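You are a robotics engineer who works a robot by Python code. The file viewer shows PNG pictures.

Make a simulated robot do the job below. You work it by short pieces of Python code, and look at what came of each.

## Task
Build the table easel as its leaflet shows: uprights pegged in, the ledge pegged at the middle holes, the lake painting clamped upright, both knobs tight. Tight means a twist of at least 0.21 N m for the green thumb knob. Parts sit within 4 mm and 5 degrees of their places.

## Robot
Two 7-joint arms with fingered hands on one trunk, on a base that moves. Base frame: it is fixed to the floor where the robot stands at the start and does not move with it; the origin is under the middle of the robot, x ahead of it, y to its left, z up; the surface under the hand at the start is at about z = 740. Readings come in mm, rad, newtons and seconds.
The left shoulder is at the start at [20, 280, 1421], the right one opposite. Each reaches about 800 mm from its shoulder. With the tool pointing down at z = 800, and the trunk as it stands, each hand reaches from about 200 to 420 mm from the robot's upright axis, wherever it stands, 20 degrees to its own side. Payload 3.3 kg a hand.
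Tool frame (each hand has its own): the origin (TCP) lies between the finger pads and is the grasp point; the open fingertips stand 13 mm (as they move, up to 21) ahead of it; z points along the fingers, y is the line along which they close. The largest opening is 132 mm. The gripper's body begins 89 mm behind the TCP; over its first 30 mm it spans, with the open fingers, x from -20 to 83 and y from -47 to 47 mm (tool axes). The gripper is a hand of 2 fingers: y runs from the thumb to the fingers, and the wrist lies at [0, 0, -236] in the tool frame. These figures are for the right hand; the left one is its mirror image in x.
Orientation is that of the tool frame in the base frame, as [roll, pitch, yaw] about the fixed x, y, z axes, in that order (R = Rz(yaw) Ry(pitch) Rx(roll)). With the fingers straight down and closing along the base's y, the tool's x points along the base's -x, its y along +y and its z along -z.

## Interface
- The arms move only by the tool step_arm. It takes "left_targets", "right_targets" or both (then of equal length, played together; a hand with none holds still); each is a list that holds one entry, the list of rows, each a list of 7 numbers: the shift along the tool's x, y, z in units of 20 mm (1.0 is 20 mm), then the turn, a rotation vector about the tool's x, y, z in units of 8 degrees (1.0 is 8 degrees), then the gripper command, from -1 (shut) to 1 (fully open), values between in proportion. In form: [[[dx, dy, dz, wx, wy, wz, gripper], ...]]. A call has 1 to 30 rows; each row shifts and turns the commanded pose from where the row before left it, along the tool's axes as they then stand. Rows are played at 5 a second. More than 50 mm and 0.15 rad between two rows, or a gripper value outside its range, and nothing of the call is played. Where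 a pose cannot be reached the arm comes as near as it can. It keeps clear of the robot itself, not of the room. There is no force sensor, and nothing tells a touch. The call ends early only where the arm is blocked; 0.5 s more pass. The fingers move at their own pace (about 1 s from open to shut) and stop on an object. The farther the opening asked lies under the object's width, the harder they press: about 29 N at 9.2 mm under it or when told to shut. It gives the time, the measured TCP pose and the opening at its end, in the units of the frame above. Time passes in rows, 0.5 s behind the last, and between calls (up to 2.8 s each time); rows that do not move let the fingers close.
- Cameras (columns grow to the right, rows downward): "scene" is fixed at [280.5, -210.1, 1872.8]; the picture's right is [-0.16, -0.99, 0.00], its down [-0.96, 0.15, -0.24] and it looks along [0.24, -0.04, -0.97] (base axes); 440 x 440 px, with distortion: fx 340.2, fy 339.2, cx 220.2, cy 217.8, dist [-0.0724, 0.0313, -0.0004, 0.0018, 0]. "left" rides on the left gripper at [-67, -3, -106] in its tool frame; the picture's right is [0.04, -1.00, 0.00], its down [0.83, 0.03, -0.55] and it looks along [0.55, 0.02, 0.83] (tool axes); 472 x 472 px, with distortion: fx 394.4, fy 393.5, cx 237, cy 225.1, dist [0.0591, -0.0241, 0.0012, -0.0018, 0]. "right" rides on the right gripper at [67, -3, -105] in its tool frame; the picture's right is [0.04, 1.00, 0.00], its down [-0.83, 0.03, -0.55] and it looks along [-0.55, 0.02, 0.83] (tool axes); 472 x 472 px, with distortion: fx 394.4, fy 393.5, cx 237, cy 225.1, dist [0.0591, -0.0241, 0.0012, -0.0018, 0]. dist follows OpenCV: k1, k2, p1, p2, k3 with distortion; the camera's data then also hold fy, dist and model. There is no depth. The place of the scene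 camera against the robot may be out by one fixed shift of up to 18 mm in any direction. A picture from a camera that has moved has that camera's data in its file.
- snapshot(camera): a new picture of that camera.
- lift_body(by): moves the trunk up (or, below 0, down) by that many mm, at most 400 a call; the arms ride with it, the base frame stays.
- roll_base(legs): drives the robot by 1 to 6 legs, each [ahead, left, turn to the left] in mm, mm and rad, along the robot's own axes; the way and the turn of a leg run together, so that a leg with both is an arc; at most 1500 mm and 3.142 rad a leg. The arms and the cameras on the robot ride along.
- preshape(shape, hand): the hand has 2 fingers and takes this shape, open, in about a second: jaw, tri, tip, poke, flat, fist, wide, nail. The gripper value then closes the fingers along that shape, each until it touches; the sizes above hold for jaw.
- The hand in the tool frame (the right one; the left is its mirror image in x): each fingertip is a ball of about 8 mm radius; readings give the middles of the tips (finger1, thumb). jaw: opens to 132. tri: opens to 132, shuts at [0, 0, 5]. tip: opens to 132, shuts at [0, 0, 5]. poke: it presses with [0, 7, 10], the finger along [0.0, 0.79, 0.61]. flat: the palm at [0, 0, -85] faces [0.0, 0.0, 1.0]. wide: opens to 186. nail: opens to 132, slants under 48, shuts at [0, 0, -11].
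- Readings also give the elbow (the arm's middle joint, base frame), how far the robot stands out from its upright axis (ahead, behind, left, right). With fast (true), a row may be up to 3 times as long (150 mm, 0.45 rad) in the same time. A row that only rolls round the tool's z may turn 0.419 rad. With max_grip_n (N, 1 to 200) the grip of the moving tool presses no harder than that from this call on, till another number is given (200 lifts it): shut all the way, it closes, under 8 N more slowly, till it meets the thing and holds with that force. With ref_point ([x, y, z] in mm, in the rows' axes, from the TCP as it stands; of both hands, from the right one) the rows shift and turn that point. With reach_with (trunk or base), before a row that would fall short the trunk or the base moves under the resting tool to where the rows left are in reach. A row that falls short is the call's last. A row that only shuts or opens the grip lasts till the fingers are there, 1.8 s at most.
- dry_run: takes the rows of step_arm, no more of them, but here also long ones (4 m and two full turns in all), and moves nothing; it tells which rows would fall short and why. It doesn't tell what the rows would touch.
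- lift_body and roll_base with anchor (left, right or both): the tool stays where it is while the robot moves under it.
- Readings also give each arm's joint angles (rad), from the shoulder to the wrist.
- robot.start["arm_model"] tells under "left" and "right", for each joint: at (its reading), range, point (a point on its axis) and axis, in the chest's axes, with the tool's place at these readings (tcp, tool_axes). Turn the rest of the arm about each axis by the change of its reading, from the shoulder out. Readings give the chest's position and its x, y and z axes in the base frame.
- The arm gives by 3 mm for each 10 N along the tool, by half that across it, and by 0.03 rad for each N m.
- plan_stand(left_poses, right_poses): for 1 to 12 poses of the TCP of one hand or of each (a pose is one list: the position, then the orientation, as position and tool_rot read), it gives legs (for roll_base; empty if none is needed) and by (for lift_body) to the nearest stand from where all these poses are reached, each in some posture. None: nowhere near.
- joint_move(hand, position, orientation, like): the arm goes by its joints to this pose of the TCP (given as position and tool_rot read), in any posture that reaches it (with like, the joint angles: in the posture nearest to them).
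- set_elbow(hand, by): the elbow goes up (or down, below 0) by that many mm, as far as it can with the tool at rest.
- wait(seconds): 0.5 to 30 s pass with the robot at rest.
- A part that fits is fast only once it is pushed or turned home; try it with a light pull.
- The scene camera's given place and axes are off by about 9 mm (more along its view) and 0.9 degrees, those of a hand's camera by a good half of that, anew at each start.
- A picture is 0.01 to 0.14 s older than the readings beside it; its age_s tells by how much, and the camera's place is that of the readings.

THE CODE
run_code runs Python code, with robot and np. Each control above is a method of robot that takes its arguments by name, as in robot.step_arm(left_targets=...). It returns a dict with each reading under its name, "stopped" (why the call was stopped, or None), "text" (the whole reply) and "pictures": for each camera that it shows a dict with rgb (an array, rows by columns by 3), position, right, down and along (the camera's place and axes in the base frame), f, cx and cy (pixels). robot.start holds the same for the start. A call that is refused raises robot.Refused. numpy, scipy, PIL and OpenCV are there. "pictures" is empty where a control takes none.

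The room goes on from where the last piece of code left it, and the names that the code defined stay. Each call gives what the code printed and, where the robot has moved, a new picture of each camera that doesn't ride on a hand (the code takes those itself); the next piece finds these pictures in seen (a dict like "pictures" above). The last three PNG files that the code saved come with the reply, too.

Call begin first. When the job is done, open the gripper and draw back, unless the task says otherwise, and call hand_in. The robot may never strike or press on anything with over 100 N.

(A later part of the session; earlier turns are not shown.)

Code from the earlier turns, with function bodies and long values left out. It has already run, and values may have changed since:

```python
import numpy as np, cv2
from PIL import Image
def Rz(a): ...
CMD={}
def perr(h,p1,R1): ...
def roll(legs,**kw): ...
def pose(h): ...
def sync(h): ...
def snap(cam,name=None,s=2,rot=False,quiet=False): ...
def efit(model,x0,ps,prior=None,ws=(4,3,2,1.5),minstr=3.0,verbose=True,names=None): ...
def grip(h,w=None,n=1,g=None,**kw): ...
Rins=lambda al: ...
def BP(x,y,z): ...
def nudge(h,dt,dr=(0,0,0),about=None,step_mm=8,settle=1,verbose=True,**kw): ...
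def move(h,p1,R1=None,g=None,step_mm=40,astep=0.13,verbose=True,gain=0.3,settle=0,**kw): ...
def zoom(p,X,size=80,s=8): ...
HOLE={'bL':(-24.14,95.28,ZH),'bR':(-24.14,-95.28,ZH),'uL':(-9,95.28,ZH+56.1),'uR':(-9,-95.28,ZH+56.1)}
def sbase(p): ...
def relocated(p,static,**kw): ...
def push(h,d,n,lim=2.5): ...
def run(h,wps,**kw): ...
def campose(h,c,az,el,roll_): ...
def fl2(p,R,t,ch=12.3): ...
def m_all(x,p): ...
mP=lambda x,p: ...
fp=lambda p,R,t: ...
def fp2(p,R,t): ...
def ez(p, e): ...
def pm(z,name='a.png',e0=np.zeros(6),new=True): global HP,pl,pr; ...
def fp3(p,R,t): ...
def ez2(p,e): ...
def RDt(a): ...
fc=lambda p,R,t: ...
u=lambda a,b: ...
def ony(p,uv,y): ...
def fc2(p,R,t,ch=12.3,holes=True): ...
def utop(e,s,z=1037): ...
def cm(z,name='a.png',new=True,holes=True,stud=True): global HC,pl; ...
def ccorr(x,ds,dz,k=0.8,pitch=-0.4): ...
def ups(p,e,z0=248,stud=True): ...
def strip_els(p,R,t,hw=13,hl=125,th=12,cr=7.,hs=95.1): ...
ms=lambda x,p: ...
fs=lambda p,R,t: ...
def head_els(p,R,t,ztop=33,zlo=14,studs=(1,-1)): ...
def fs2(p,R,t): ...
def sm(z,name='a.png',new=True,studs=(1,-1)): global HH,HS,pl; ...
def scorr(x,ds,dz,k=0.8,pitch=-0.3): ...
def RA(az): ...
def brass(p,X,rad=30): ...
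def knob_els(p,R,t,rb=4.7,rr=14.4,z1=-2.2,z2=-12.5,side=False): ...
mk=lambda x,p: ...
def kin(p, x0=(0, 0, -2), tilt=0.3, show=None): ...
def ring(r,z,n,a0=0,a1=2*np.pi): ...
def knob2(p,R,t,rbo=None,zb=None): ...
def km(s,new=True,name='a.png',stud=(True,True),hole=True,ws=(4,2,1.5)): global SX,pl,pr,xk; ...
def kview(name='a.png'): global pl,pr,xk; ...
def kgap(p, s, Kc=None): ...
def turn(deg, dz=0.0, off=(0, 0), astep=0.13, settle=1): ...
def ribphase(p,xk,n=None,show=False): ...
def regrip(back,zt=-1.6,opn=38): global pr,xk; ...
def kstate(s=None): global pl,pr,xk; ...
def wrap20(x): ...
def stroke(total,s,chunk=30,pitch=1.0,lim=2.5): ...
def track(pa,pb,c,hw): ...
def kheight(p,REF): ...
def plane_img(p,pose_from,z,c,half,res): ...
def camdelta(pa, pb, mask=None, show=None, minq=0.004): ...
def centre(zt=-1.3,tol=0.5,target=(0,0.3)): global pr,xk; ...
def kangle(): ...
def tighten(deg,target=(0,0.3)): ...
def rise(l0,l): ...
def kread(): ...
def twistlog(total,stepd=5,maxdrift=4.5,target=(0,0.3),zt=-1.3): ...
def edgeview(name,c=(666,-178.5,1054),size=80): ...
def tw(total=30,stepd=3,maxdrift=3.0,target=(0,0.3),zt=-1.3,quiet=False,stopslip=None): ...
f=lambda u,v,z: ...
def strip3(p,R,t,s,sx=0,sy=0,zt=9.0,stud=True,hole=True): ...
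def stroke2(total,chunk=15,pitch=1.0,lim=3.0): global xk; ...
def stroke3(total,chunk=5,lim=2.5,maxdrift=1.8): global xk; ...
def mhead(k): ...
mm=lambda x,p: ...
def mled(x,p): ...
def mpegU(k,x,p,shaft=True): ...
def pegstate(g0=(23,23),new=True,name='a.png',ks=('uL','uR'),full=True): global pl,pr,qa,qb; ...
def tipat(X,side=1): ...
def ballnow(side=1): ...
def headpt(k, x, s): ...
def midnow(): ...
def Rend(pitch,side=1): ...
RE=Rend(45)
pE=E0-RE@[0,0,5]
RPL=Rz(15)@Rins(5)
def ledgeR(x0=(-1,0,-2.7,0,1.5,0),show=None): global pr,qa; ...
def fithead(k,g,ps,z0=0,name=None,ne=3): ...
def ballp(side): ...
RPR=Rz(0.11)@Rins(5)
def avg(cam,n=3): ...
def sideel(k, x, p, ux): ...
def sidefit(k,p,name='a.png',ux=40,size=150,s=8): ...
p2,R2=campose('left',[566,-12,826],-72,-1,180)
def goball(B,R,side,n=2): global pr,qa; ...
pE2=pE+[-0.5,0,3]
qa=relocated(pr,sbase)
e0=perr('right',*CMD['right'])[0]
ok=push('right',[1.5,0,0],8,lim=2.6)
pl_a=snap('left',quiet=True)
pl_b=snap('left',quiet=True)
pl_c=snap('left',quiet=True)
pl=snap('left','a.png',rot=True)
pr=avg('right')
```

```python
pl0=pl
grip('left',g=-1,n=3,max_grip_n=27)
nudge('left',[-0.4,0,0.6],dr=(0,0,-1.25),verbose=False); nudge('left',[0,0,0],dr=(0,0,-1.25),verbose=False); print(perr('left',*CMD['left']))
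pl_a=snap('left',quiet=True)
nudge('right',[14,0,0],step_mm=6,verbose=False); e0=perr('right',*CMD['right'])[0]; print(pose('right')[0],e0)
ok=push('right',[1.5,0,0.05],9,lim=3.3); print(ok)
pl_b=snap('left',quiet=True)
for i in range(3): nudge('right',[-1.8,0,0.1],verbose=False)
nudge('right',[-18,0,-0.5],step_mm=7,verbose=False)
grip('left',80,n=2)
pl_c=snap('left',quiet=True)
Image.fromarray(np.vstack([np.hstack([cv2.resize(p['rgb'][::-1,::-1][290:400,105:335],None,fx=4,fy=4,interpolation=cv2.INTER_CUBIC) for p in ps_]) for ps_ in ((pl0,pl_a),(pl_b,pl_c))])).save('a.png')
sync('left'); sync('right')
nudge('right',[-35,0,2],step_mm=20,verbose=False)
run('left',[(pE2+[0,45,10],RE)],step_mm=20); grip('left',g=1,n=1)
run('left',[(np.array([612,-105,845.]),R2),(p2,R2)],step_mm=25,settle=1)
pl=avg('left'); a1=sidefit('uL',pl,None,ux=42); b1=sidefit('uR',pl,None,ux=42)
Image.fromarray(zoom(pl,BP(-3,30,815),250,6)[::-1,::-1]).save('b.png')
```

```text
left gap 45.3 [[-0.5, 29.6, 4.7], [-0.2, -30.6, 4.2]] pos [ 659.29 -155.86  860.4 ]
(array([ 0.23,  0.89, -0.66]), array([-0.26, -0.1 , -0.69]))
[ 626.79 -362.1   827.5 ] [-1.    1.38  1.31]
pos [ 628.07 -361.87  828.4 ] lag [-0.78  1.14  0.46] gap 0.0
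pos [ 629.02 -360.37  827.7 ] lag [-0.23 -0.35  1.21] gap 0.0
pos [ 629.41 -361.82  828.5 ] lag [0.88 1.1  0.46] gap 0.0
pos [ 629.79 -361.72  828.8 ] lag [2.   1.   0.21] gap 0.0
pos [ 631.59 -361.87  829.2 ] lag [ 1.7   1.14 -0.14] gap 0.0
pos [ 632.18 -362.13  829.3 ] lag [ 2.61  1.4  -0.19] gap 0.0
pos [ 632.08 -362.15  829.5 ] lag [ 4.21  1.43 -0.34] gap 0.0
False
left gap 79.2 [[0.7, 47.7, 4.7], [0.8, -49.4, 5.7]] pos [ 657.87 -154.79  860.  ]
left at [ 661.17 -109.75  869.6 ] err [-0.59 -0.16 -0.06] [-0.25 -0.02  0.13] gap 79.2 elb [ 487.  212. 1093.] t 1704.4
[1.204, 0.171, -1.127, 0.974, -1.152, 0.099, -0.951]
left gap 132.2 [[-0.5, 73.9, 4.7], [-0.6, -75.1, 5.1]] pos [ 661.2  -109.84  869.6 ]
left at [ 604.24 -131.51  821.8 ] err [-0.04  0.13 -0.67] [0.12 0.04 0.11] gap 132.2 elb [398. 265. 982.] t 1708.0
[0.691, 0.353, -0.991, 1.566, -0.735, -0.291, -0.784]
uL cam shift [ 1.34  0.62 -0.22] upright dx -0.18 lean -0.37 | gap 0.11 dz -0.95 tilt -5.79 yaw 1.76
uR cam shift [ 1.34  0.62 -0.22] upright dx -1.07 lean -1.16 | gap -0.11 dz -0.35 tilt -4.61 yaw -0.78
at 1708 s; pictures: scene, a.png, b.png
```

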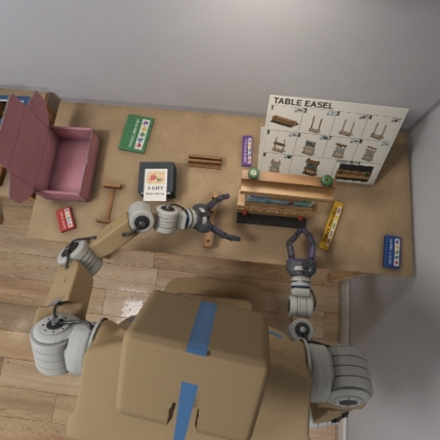

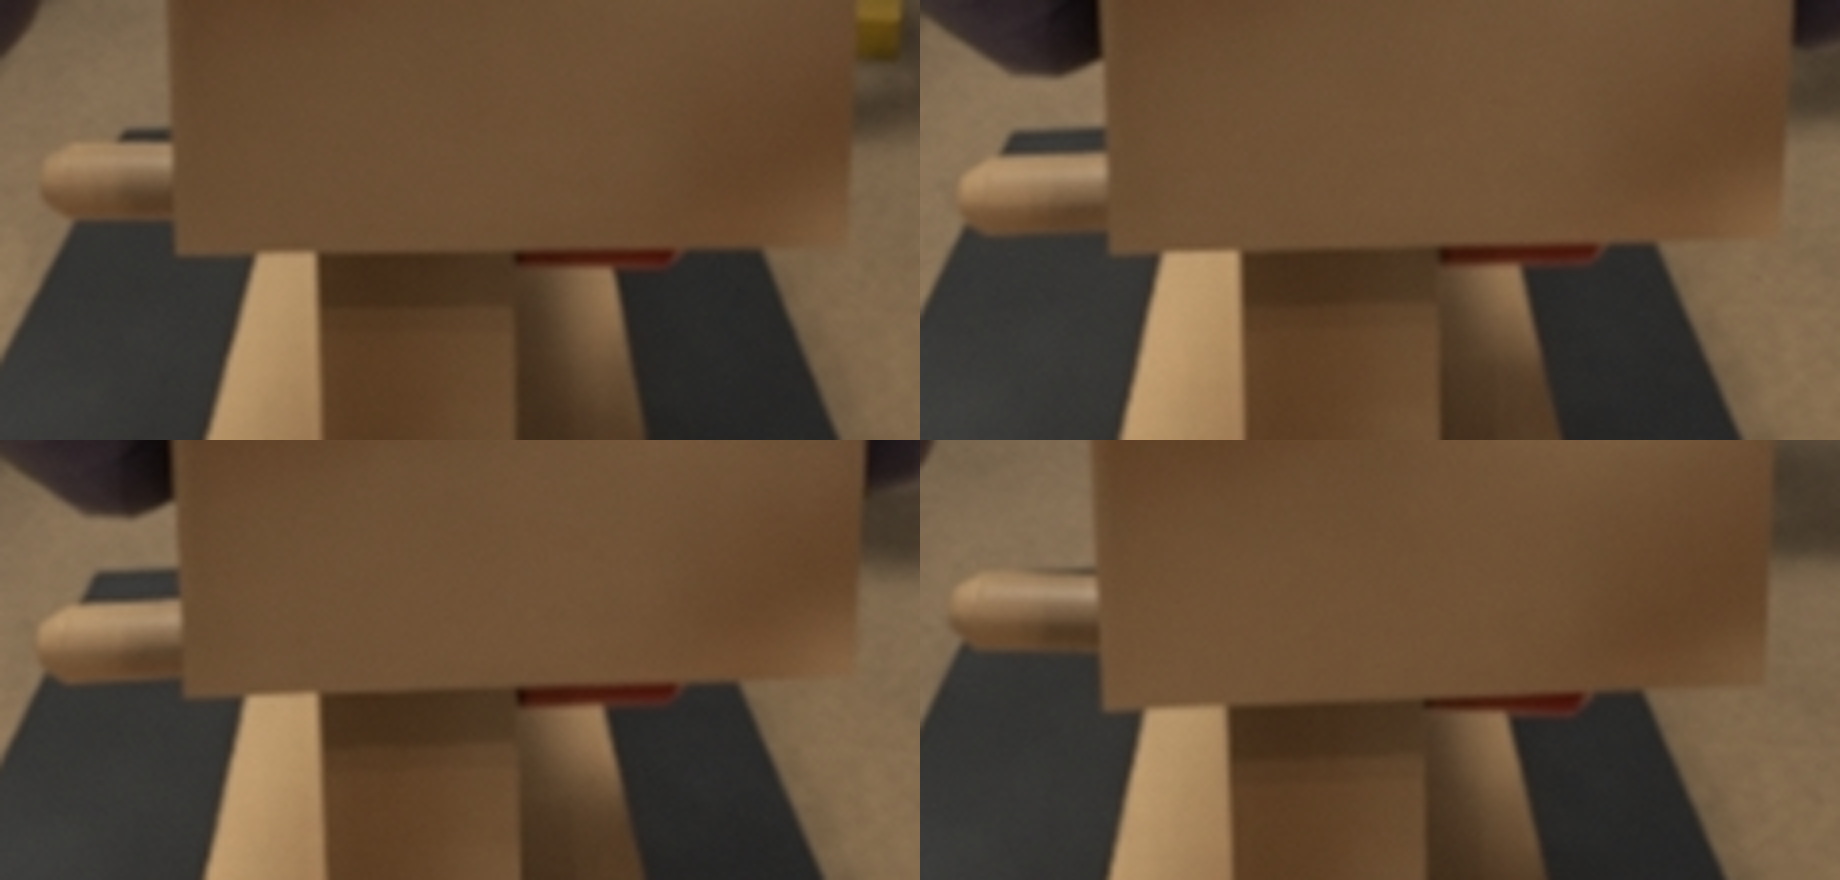

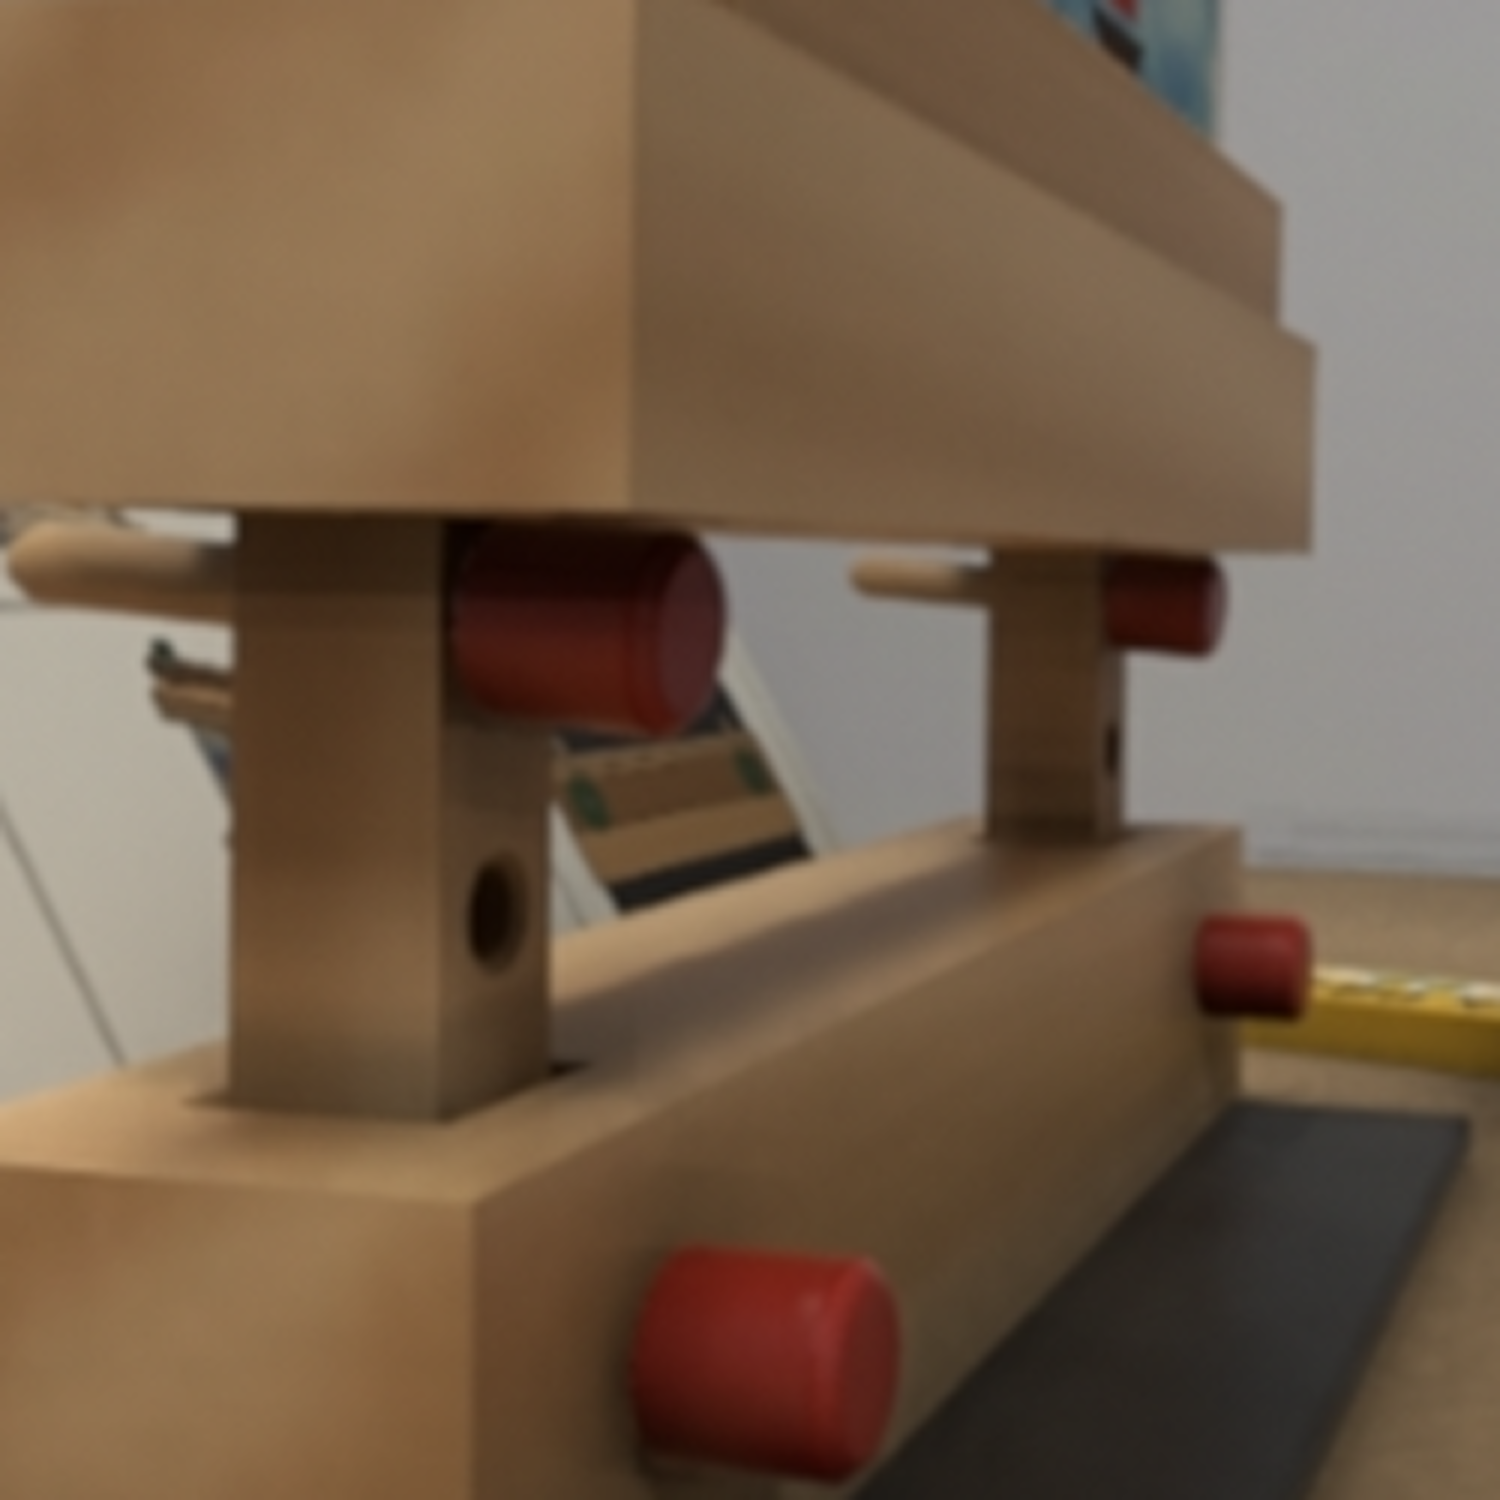

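```python
RP0=Rz(0.11)@Rins(-2)
grip('right',30,n=1,max_grip_n=8)
G=BP(-23.5,HOLE['uR'][1],826.0)
run('right',[(G+[-45,0,0],RP0),(G+[-24,0,0],RP0)],step_mm=15,settle=1)
pr=snap('right',quiet=True); qa=relocated(pr,sbase); print(qa['position']-pr['position'],G-midnow())
pl=snap('left',quiet=True)
Image.fromarray(np.hstack([zoom(pl,BP(-25,-95,828),80,10)[::-1,::-1],zoom(pr,pr['tcp'][0],200,4)])).save('a.png')
```

```text
right gap 29.5 [[-0.3, 22.8, 4.9], [0.1, -23.6, 3.8]] pos [ 578.04 -360.4   830.7 ]
right at [ 623.32 -365.81  826.2 ] err [ 0.18 -1.94 -0.2 ] [ 0.25 -0.14  0.25] gap 29.9 elb [ 136. -403.  913.] t 1710.7
[-0.34, 0.11, -0.187, 1.696, 0.225, 0.276, 1.656]
[ 2.06 -0.89 -0.46] [17.73 -1.04  0.12]
at 1711 s; pictures: scene, a.png
```

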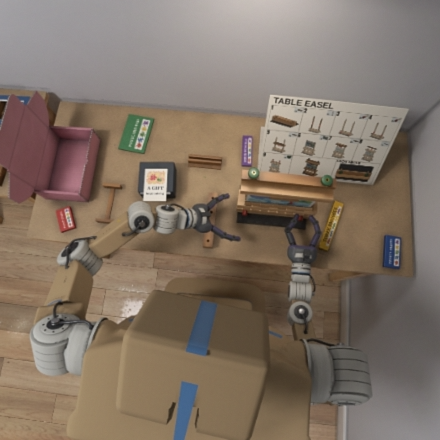

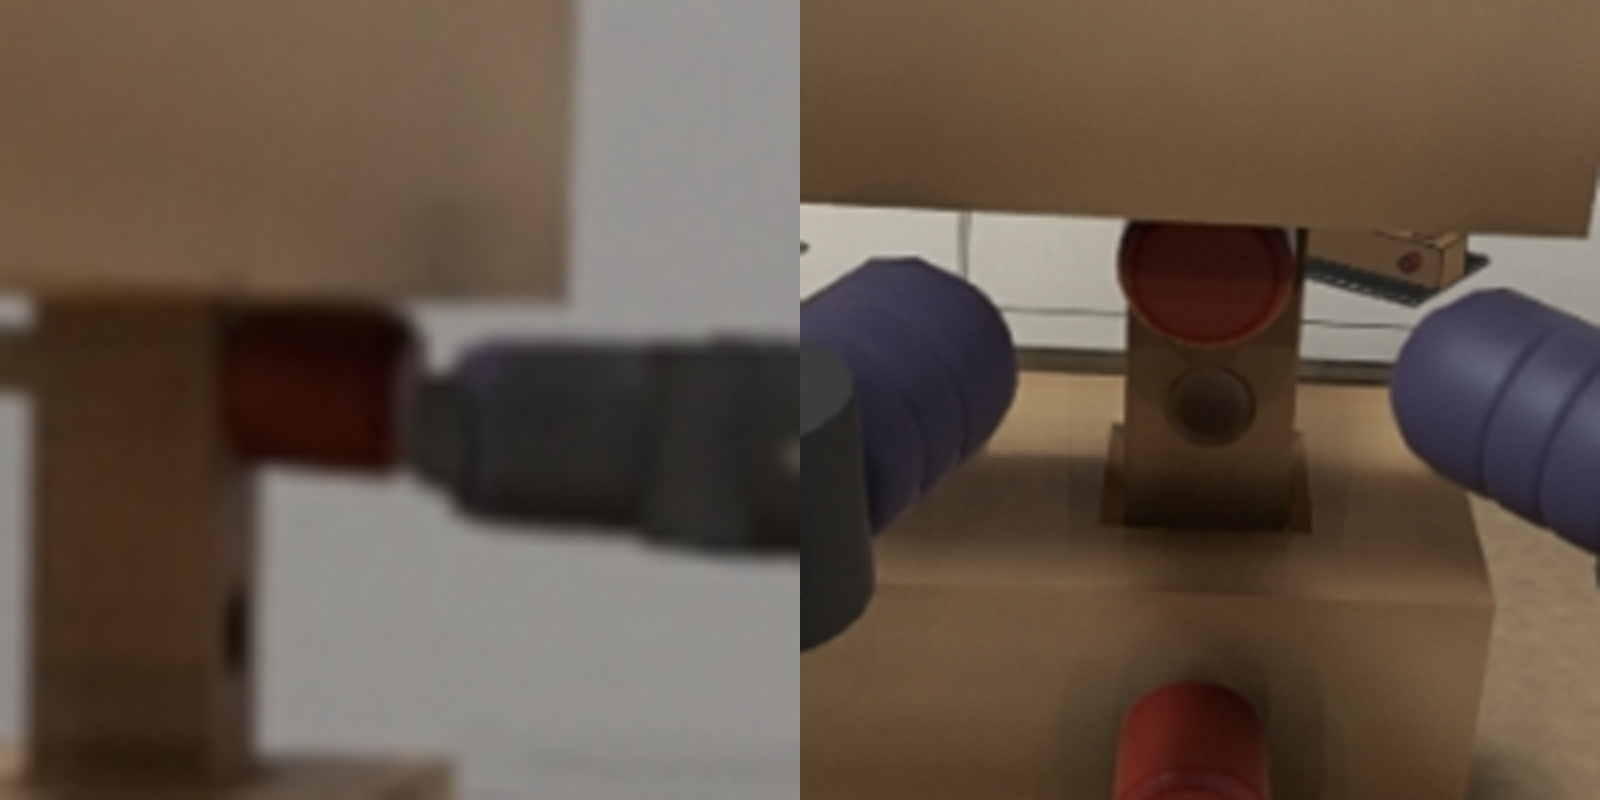

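```python
nudge('right',[18.5,-0.5,0.6],step_mm=6)
def tipview(ps,name='a.png',k='uR',size=90,s=7):
    Image.fromarray(np.hstack([zoom(p,BP(0,HOLE[k][1],828),size,s)[::-1,::-1] for p in ps])).save(name)
def shaftfit(k,p,ux=42):
    q_=relocated(p,sbase)
    def m(x,p):
        E=sideel(k,x,p,ux); return E[:4]+E[-1:]
    x=efit(m,[-1,-0.8,0,-0.4,-3,0],[q_],prior=[2,1.5,2,0.15,3,0.1],ws=(3,2,1.5),verbose=False)
    print(k,'upright dx %.2f lean %.2f | gap %.2f dz %.2f tilt %.2f'%tuple(x[:5])); return x
ps=[avg('left',2)]; shaftfit('uR',ps[-1])
grip('right',g=-1,n=3,max_grip_n=8)
ps.append(avg('left',2)); shaftfit('uR',ps[-1])
nudge('right',[0,0,1.0],verbose=False)
ps.append(avg('left',2)); shaftfit('uR',ps[-1]); print(perr('right',*CMD['right'])[0])
tipview(ps); pr=snap('right',quiet=True); Image.fromarray(zoom(pr,pr['tcp'][0],200,4)).save('b.png')
```

```text
right at [ 643.07 -365.77  823.8 ] err [-1.12 -1.9   2.86] [ 0.17 -0.1   0.17] gap 29.9 elb [ 150. -399.  908.] t 1711.9
uR upright dx -1.03 lean -1.44 | gap 0.18 dz -0.41 tilt -4.66
right gap 10.5 [[0.0, 14.2, 4.9], [-0.1, -13.3, 4.7]] pos [ 643.02 -365.98  823.8 ]
uR upright dx -0.95 lean -1.29 | gap -0.40 dz -0.40 tilt -2.74
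uR upright dx -1.01 lean -1.45 | gap 0.27 dz -0.41 tilt -1.11
[0.35 1.17 2.86]
at 1715 s; pictures: scene, a.png, b.png
```

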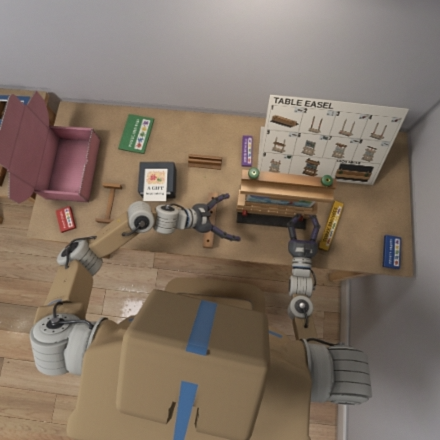

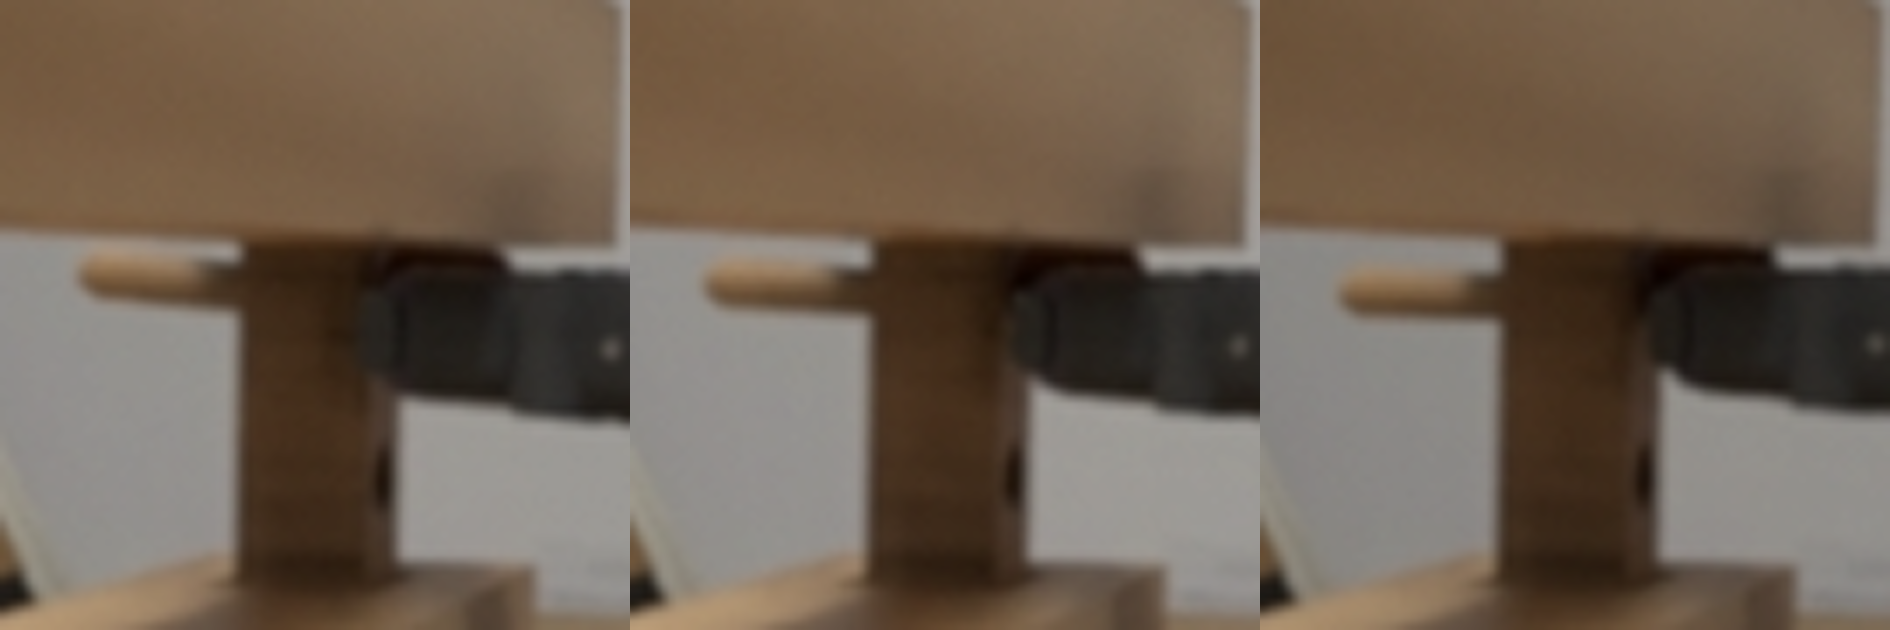

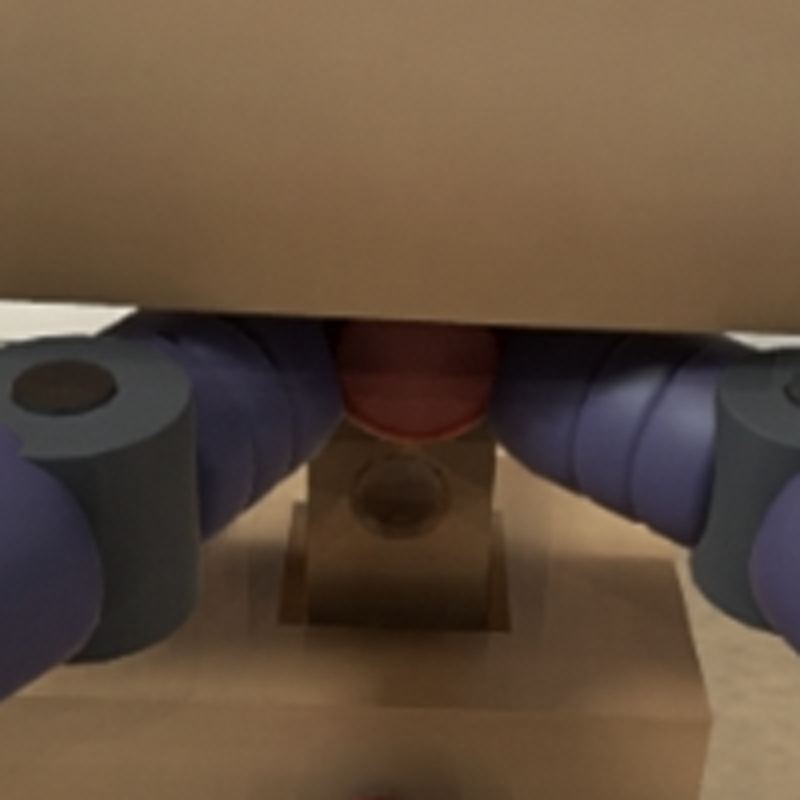

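```python
nudge('right',[-0.8,0.9,0],verbose=False)
ps=[ps[-1],avg('left',2)]; shaftfit('uR',ps[-1])
pr=avg('right',2); tipview(ps); Image.fromarray(zoom(pr,pr['tcp'][0]+[10,0,-5],130,7)).save('b.png')
```

```text
uR upright dx -1.12 lean -1.60 | gap 0.81 dz -0.41 tilt -0.85
at 1715 s; pictures: scene, a.png, b.png
```

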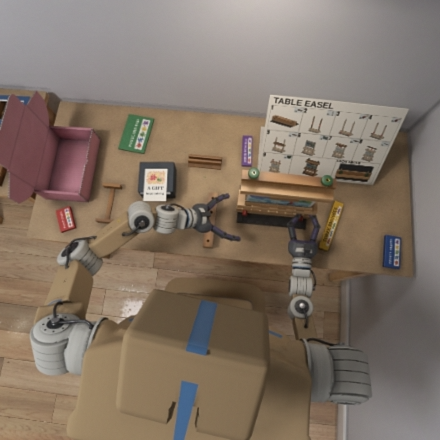

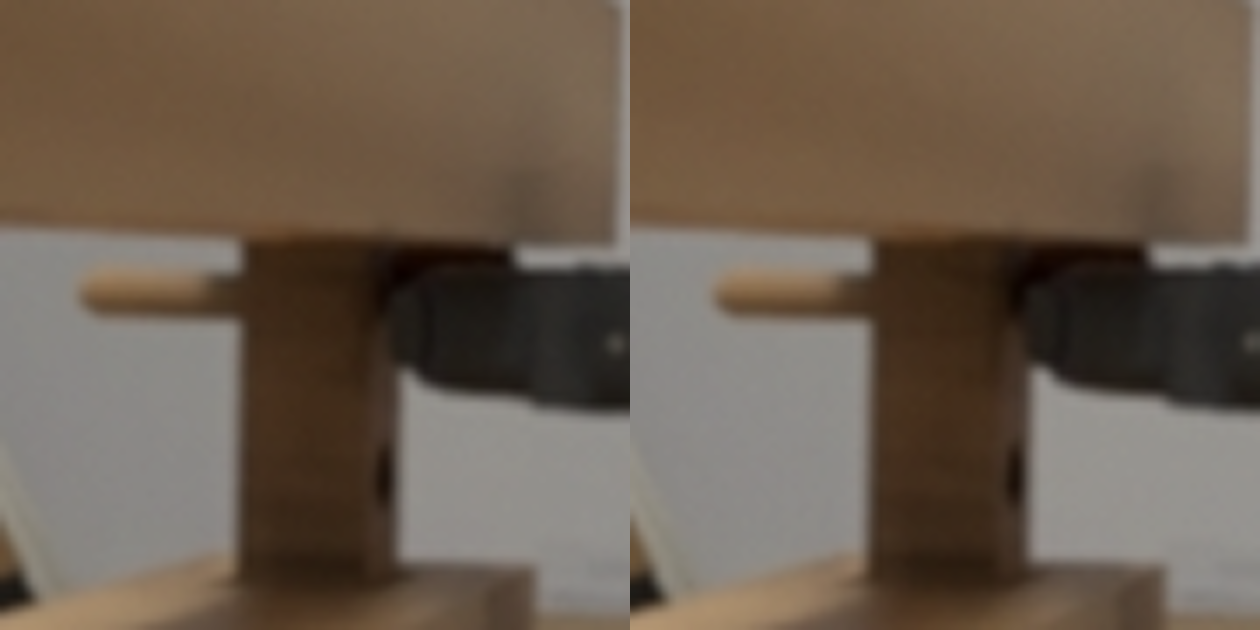

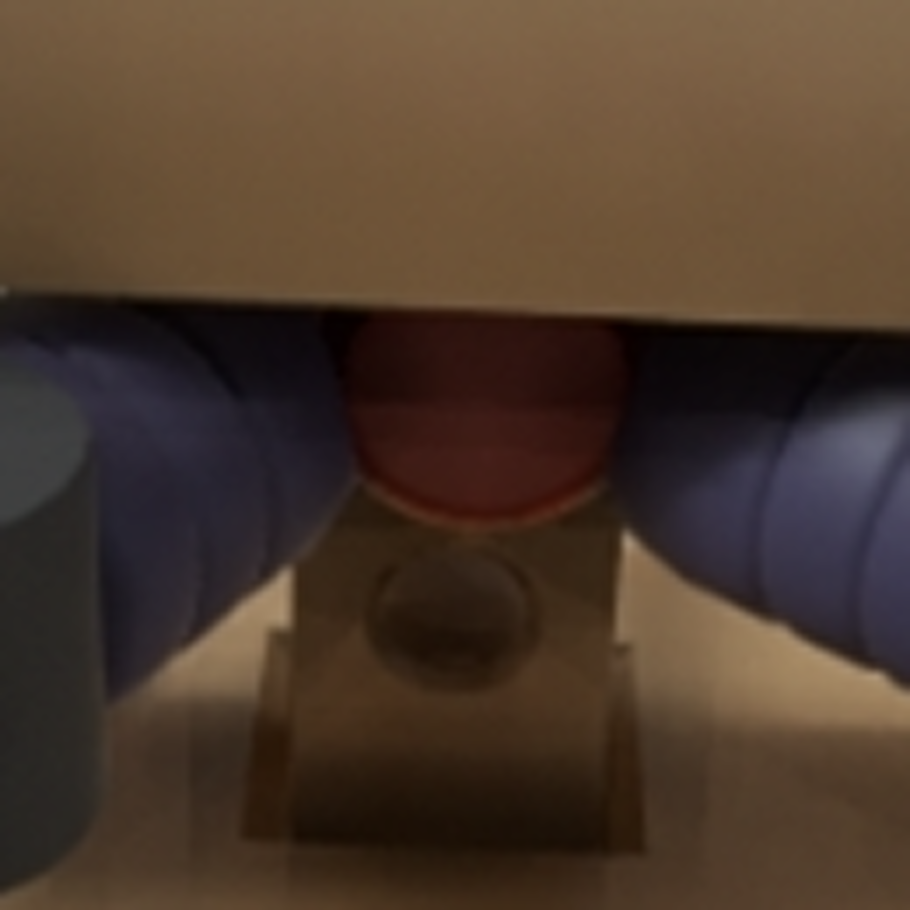

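```python
nudge('right',[0,0.8,0],verbose=False)
ps=[avg('left',2)]; shaftfit('uR',ps[-1]); prA=avg('right',2)
grip('right',29,n=2)
ps.append(avg('left',2)); shaftfit('uR',ps[-1]); prB=avg('right',2)
nudge('right',[-22,0,-1],step_mm=8,verbose=False)
pl=avg('left'); ps.append(pl); shaftfit('uR',pl); a1=sidefit('uL',pl,None,ux=42); b1=sidefit('uR',pl,None,ux=42); pr=avg('right')
tipview(ps)
def bright(p,g=0.6):
    q_=dict(p); q_['rgb']=np.clip(255*(p['rgb']/255)**g,0,255).astype(np.uint8); return q_
Image.fromarray(np.hstack([zoom(bright(p),BP(-18,-95.3,822),100,6) for p in (prA,prB,pr)])).save('b.png')
```

```text
uR upright dx -1.09 lean -1.51 | gap 0.70 dz -0.41 tilt -0.86
right gap 28.6 [[-0.5, 22.8, 4.6], [0.3, -22.8, 4.9]] pos [ 639.8  -366.32  827.  ]
uR upright dx -1.03 lean -1.39 | gap 0.66 dz -0.40 tilt -2.96
uR upright dx -1.02 lean -1.35 | gap 0.72 dz -0.40 tilt -2.92
uL cam shift [ 1.03  0.66 -0.14] upright dx 0.06 lean 0.28 | gap 0.59 dz -1.02 tilt -5.93 yaw 0.19
uR cam shift [ 1.03  0.66 -0.14] upright dx -0.98 lean -1.21 | gap 0.78 dz -0.36 tilt -2.82 yaw -0.09
at 1718 s; pictures: scene, a.png, b.png
```

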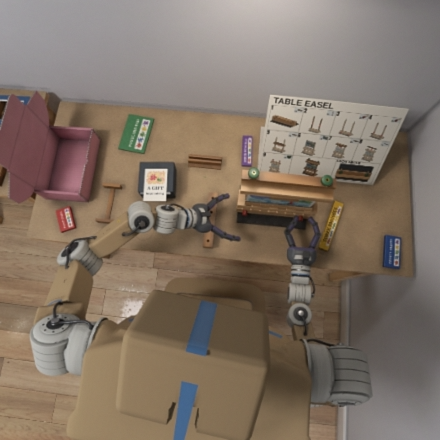

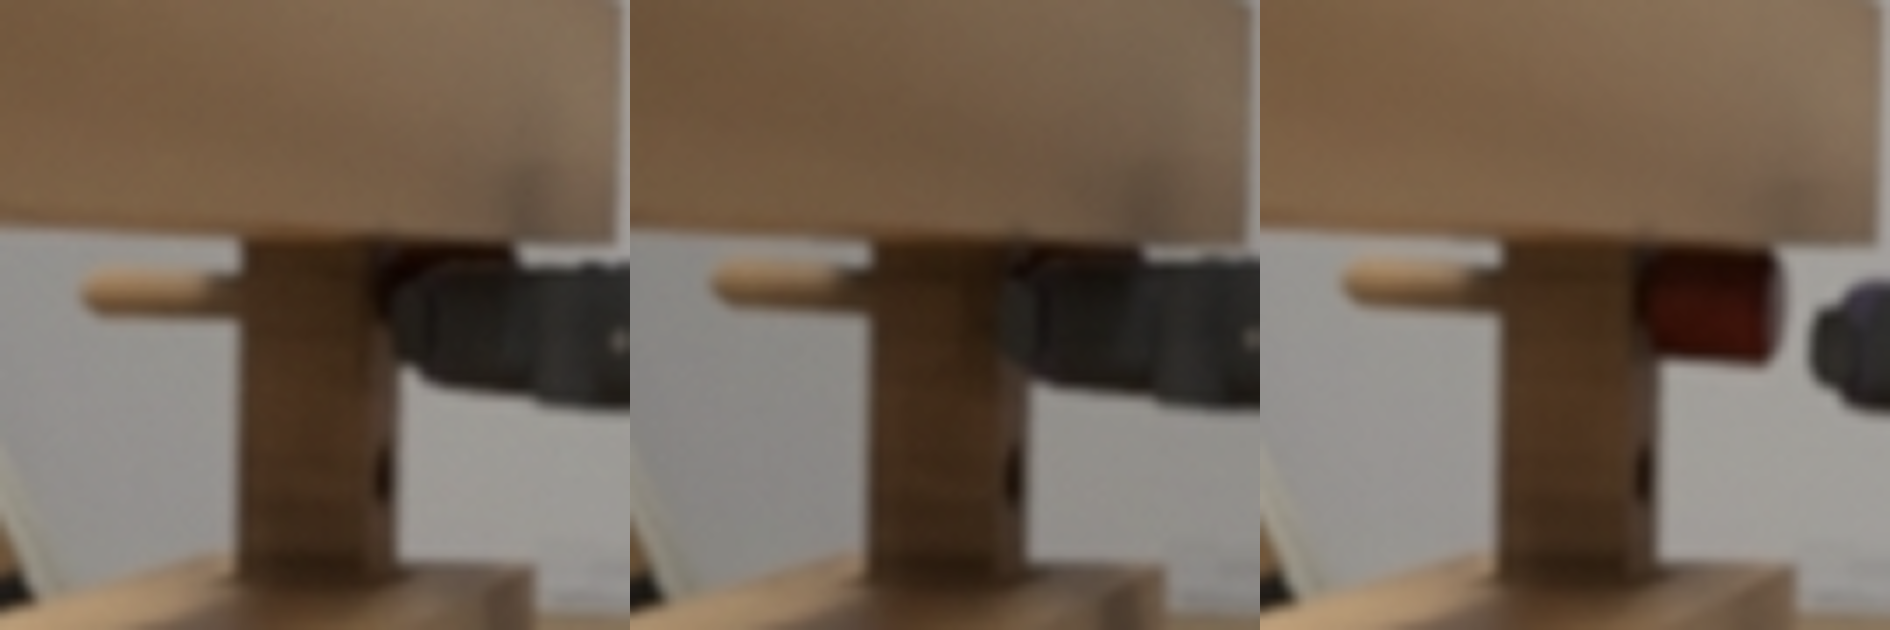

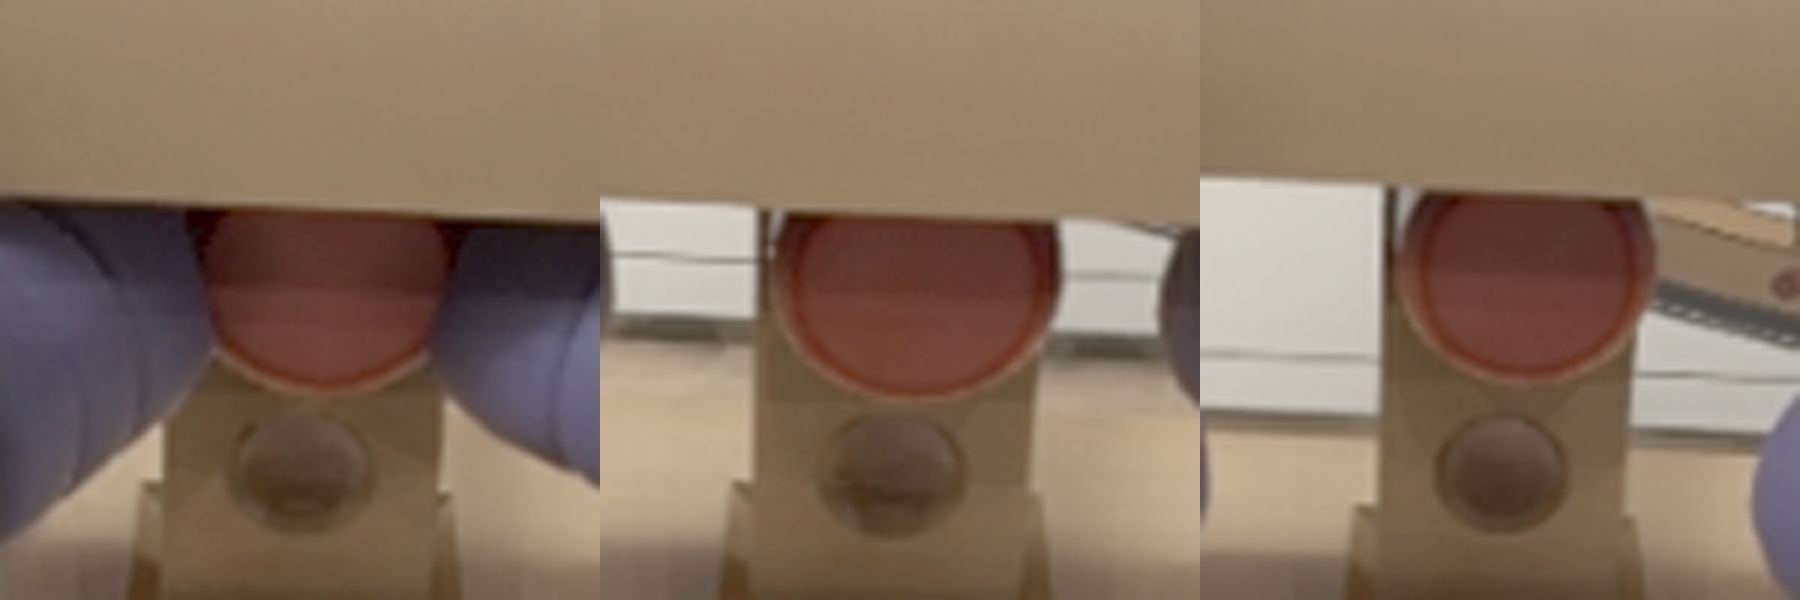

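```python
p3,R3=campose('left',[575,55,828],-72,-1,180); print(p3,(np.array([[0,74,5],[0,-74,5],[-83,0,-110]])@R3.T+p3).round(0).tolist())
run('left',[(p3,R3)],step_mm=25,settle=1)
G=BP(-23.5,HOLE['uL'][1],826.0); sync('right')
run('right',[(np.array([595,-360,828.]),RP0),(G+[-50,0,0.5],RP0),(G+[-24,0,0.5],RP0)],step_mm=30,settle=1)
pr=snap('right',quiet=True); qa=relocated(pr,sbase); print(qa['position']-pr['position'],G-midnow())
pl=snap('left',quiet=True)
Image.fromarray(np.hstack([zoom(pl,BP(-20,95,828),133,6)[::-1,::-1][:798],zoom(pr,pr['tcp'][0],200,4)[:792]][:1])).save('a.png')
Image.fromarray(zoom(pr,pr['tcp'][0],200,4)).save('b.png')
```

```text
[613.2  -64.38 823.13] [[545.0, -93.0, 822.0], [684.0, -44.0, 818.0], [568.0, 66.0, 817.0]]
left at [615.24 -63.13 822.3 ] err [-2.04 -1.24  0.83] [ 0.32 -0.02  0.24] gap 132.2 elb [390. 311. 994.] t 1719.2
[0.684, 0.522, -0.932, 1.607, -0.787, -0.155, -0.785]
1 [4] right hand would fall short: row 4 (row 4: the arm would meet the robot's body; short by 10.0 mm and 0.0 rad; the last pose is in reach with the trunk moved by -50.0 mm; with reach_with the robot looks for a place from which the rows are in reach)
Traceback (most recent call last):
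  File "code341", line 4, in <module>
    run('right',[(np.array([595,-360,828.]),RP0),(G+[-50,0,0.5],RP0),(G+[-24,0,0.5],RP0)],step_mm=30,settle=1)
    ~~~^^^^^^^^^^^^^^^^^^^^^^^^^^^^^^^^^^^^^^^^^^^^^^^^^^^^^^^^^^^^^^^^^^^^^^^^^^^^^^^^^^^^^^^^^^^^^^^^^^^^^^^
  File "code95", line 5, in run
    if 'every row' not in t: print(i,t); raise RuntimeError('path not in reach')
                                         ^^^^^^^^^^^^^^^^^^^^^^^^^^^^^^^^^^^^^^^
RuntimeError: path not in reach
at 1720 s; pictures: scene
```

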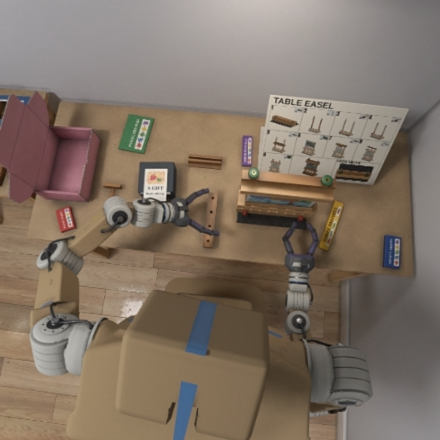

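```python
roll([[0,70,0]],anchor='left'); sync('left'); sync('right'); print(pose('left')[0],pose('right')[0])
run('right',[(G+[-50,0,0.5],RP0),(G+[-24,0,0.5],RP0)],step_mm=30,settle=1)
pr=snap('right',quiet=True); qa=relocated(pr,sbase); print(qa['position']-pr['position'],G-midnow())
pl=snap('left',quiet=True)
Image.fromarray(np.hstack([zoom(pl,BP(-20,95,828),160,5)[::-1,::-1],zoom(pr,pr['tcp'][0],200,4)])).save('a.png')
```

```text
base T (array([192.35, -19.82]), np.float64(0.017688885624760786)) stands out [512.0, 295.0, 426.0, 363.0]
[615.78 -65.16 822.8 ] [ 595.03 -290.03  830.  ]
right at [ 623.44 -175.98  826.7 ] err [-0.31 -1.21 -0.2 ] [ 0.28 -0.08  0.3 ] gap 28.6 elb [ 148. -254.  914.] t 1724.2
[-0.3, -0.14, -0.368, 1.592, 0.316, 0.339, 1.41]
[1.85 0.55 0.83] [17.44 -1.74 -1.68]
at 1724 s; pictures: scene, a.png
```

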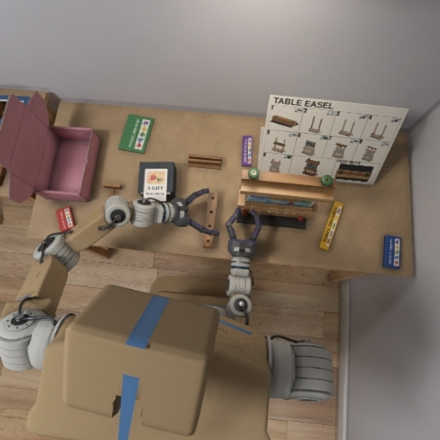

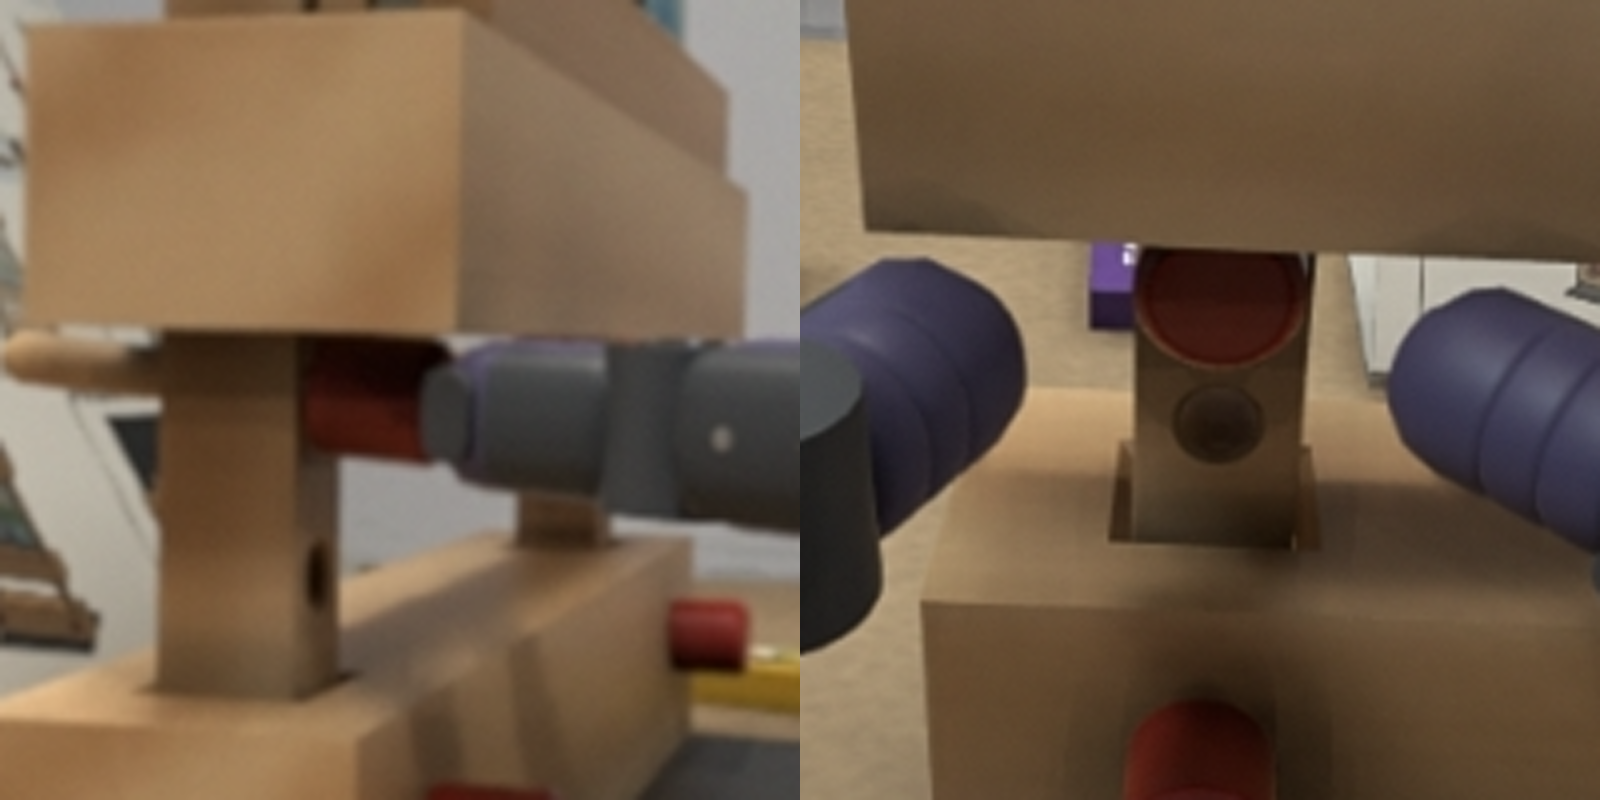

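```python
nudge('right',[0,-0.8,-1.8],verbose=False); nudge('right',[18,0,0],step_mm=6)
pl=avg('left',2); pr=snap('right',quiet=True); ps=[pl]; shaftfit('uL',pl)
Image.fromarray(np.hstack([zoom(pl,BP(-5,95,828),160,5)[::-1,::-1],zoom(bright(pr),pr['tcp'][0],200,4)])).save('a.png')
```

```text
right at [ 642.22 -178.16  824.4 ] err [-1.    0.53  0.36] [0.22 0.05 0.21] gap 28.6 elb [ 166. -251.  911.] t 1725.7
uL upright dx -0.33 lean -0.32 | gap -0.14 dz -0.39 tilt -3.72
at 1726 s; pictures: scene, a.png
```

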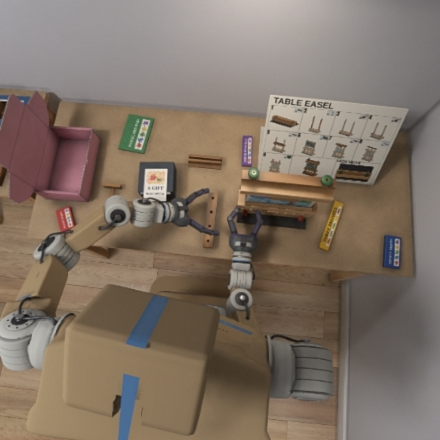

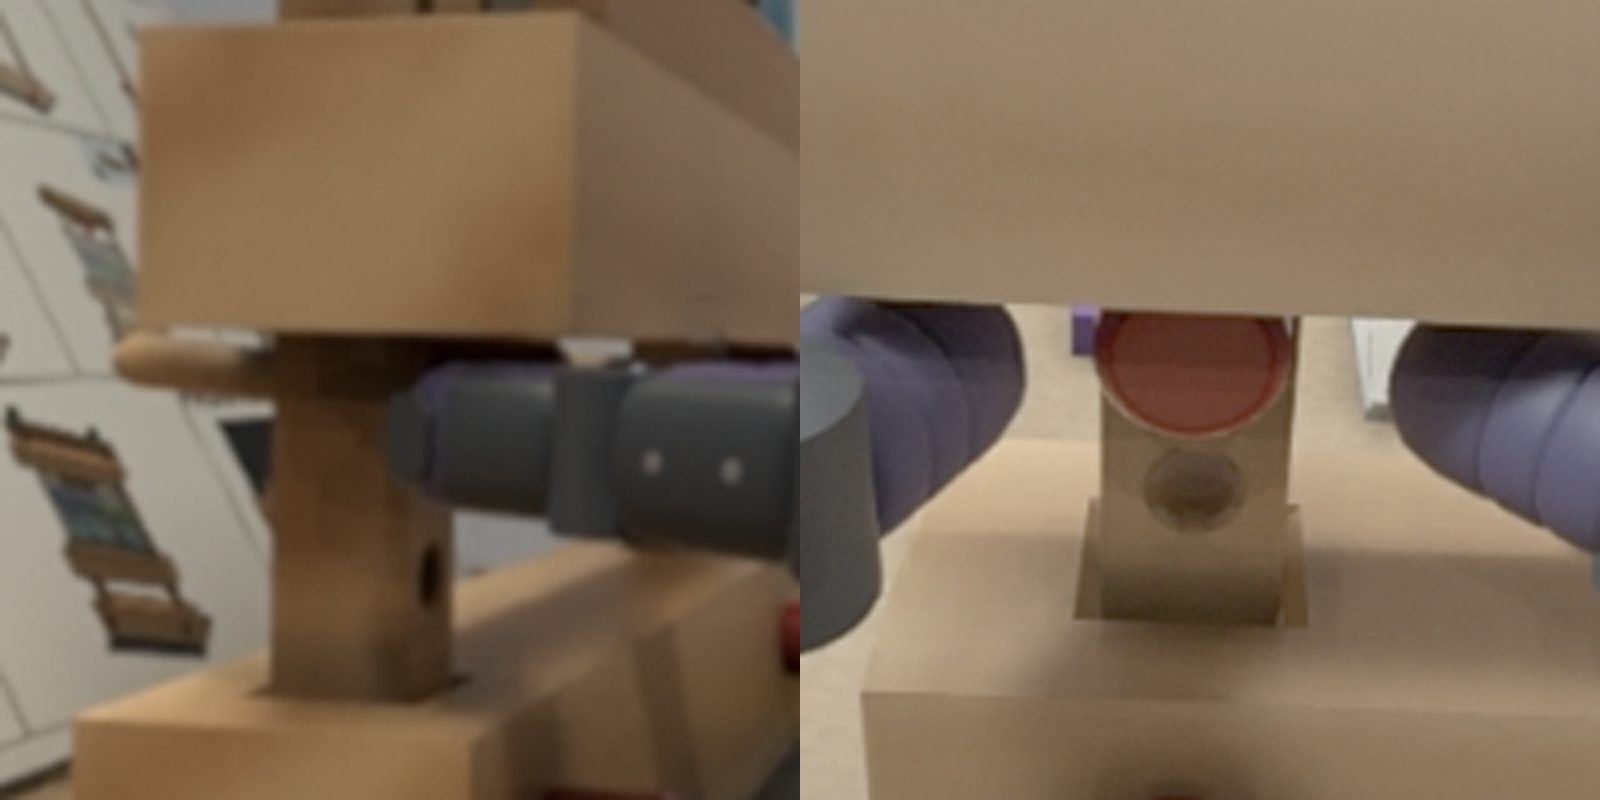

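```python
nudge('right',[0,1.5,0.3],verbose=False)
grip('right',g=-1,n=3,max_grip_n=8)
ps=[avg('left',2)]; shaftfit('uL',ps[-1])
nudge('right',[0,0,1.0],verbose=False)
ps.append(avg('left',2)); shaftfit('uL',ps[-1])
tipview([pl]+ps,k='uL',size=126,s=5); pr=avg('right',2); Image.fromarray(zoom(bright(pr),BP(-18,95.3,822),100,6)).save('b.png')
```

```text
right gap 11.3 [[0.1, 13.9, 5.1], [0.2, -13.3, 4.5]] pos [ 641.3  -177.06  825.6 ]
uL upright dx -0.47 lean -0.64 | gap -0.24 dz -0.44 tilt -3.87
uL upright dx -0.46 lean -0.59 | gap -0.27 dz -0.44 tilt -3.82
at 1728 s; pictures: scene, a.png, b.png
```

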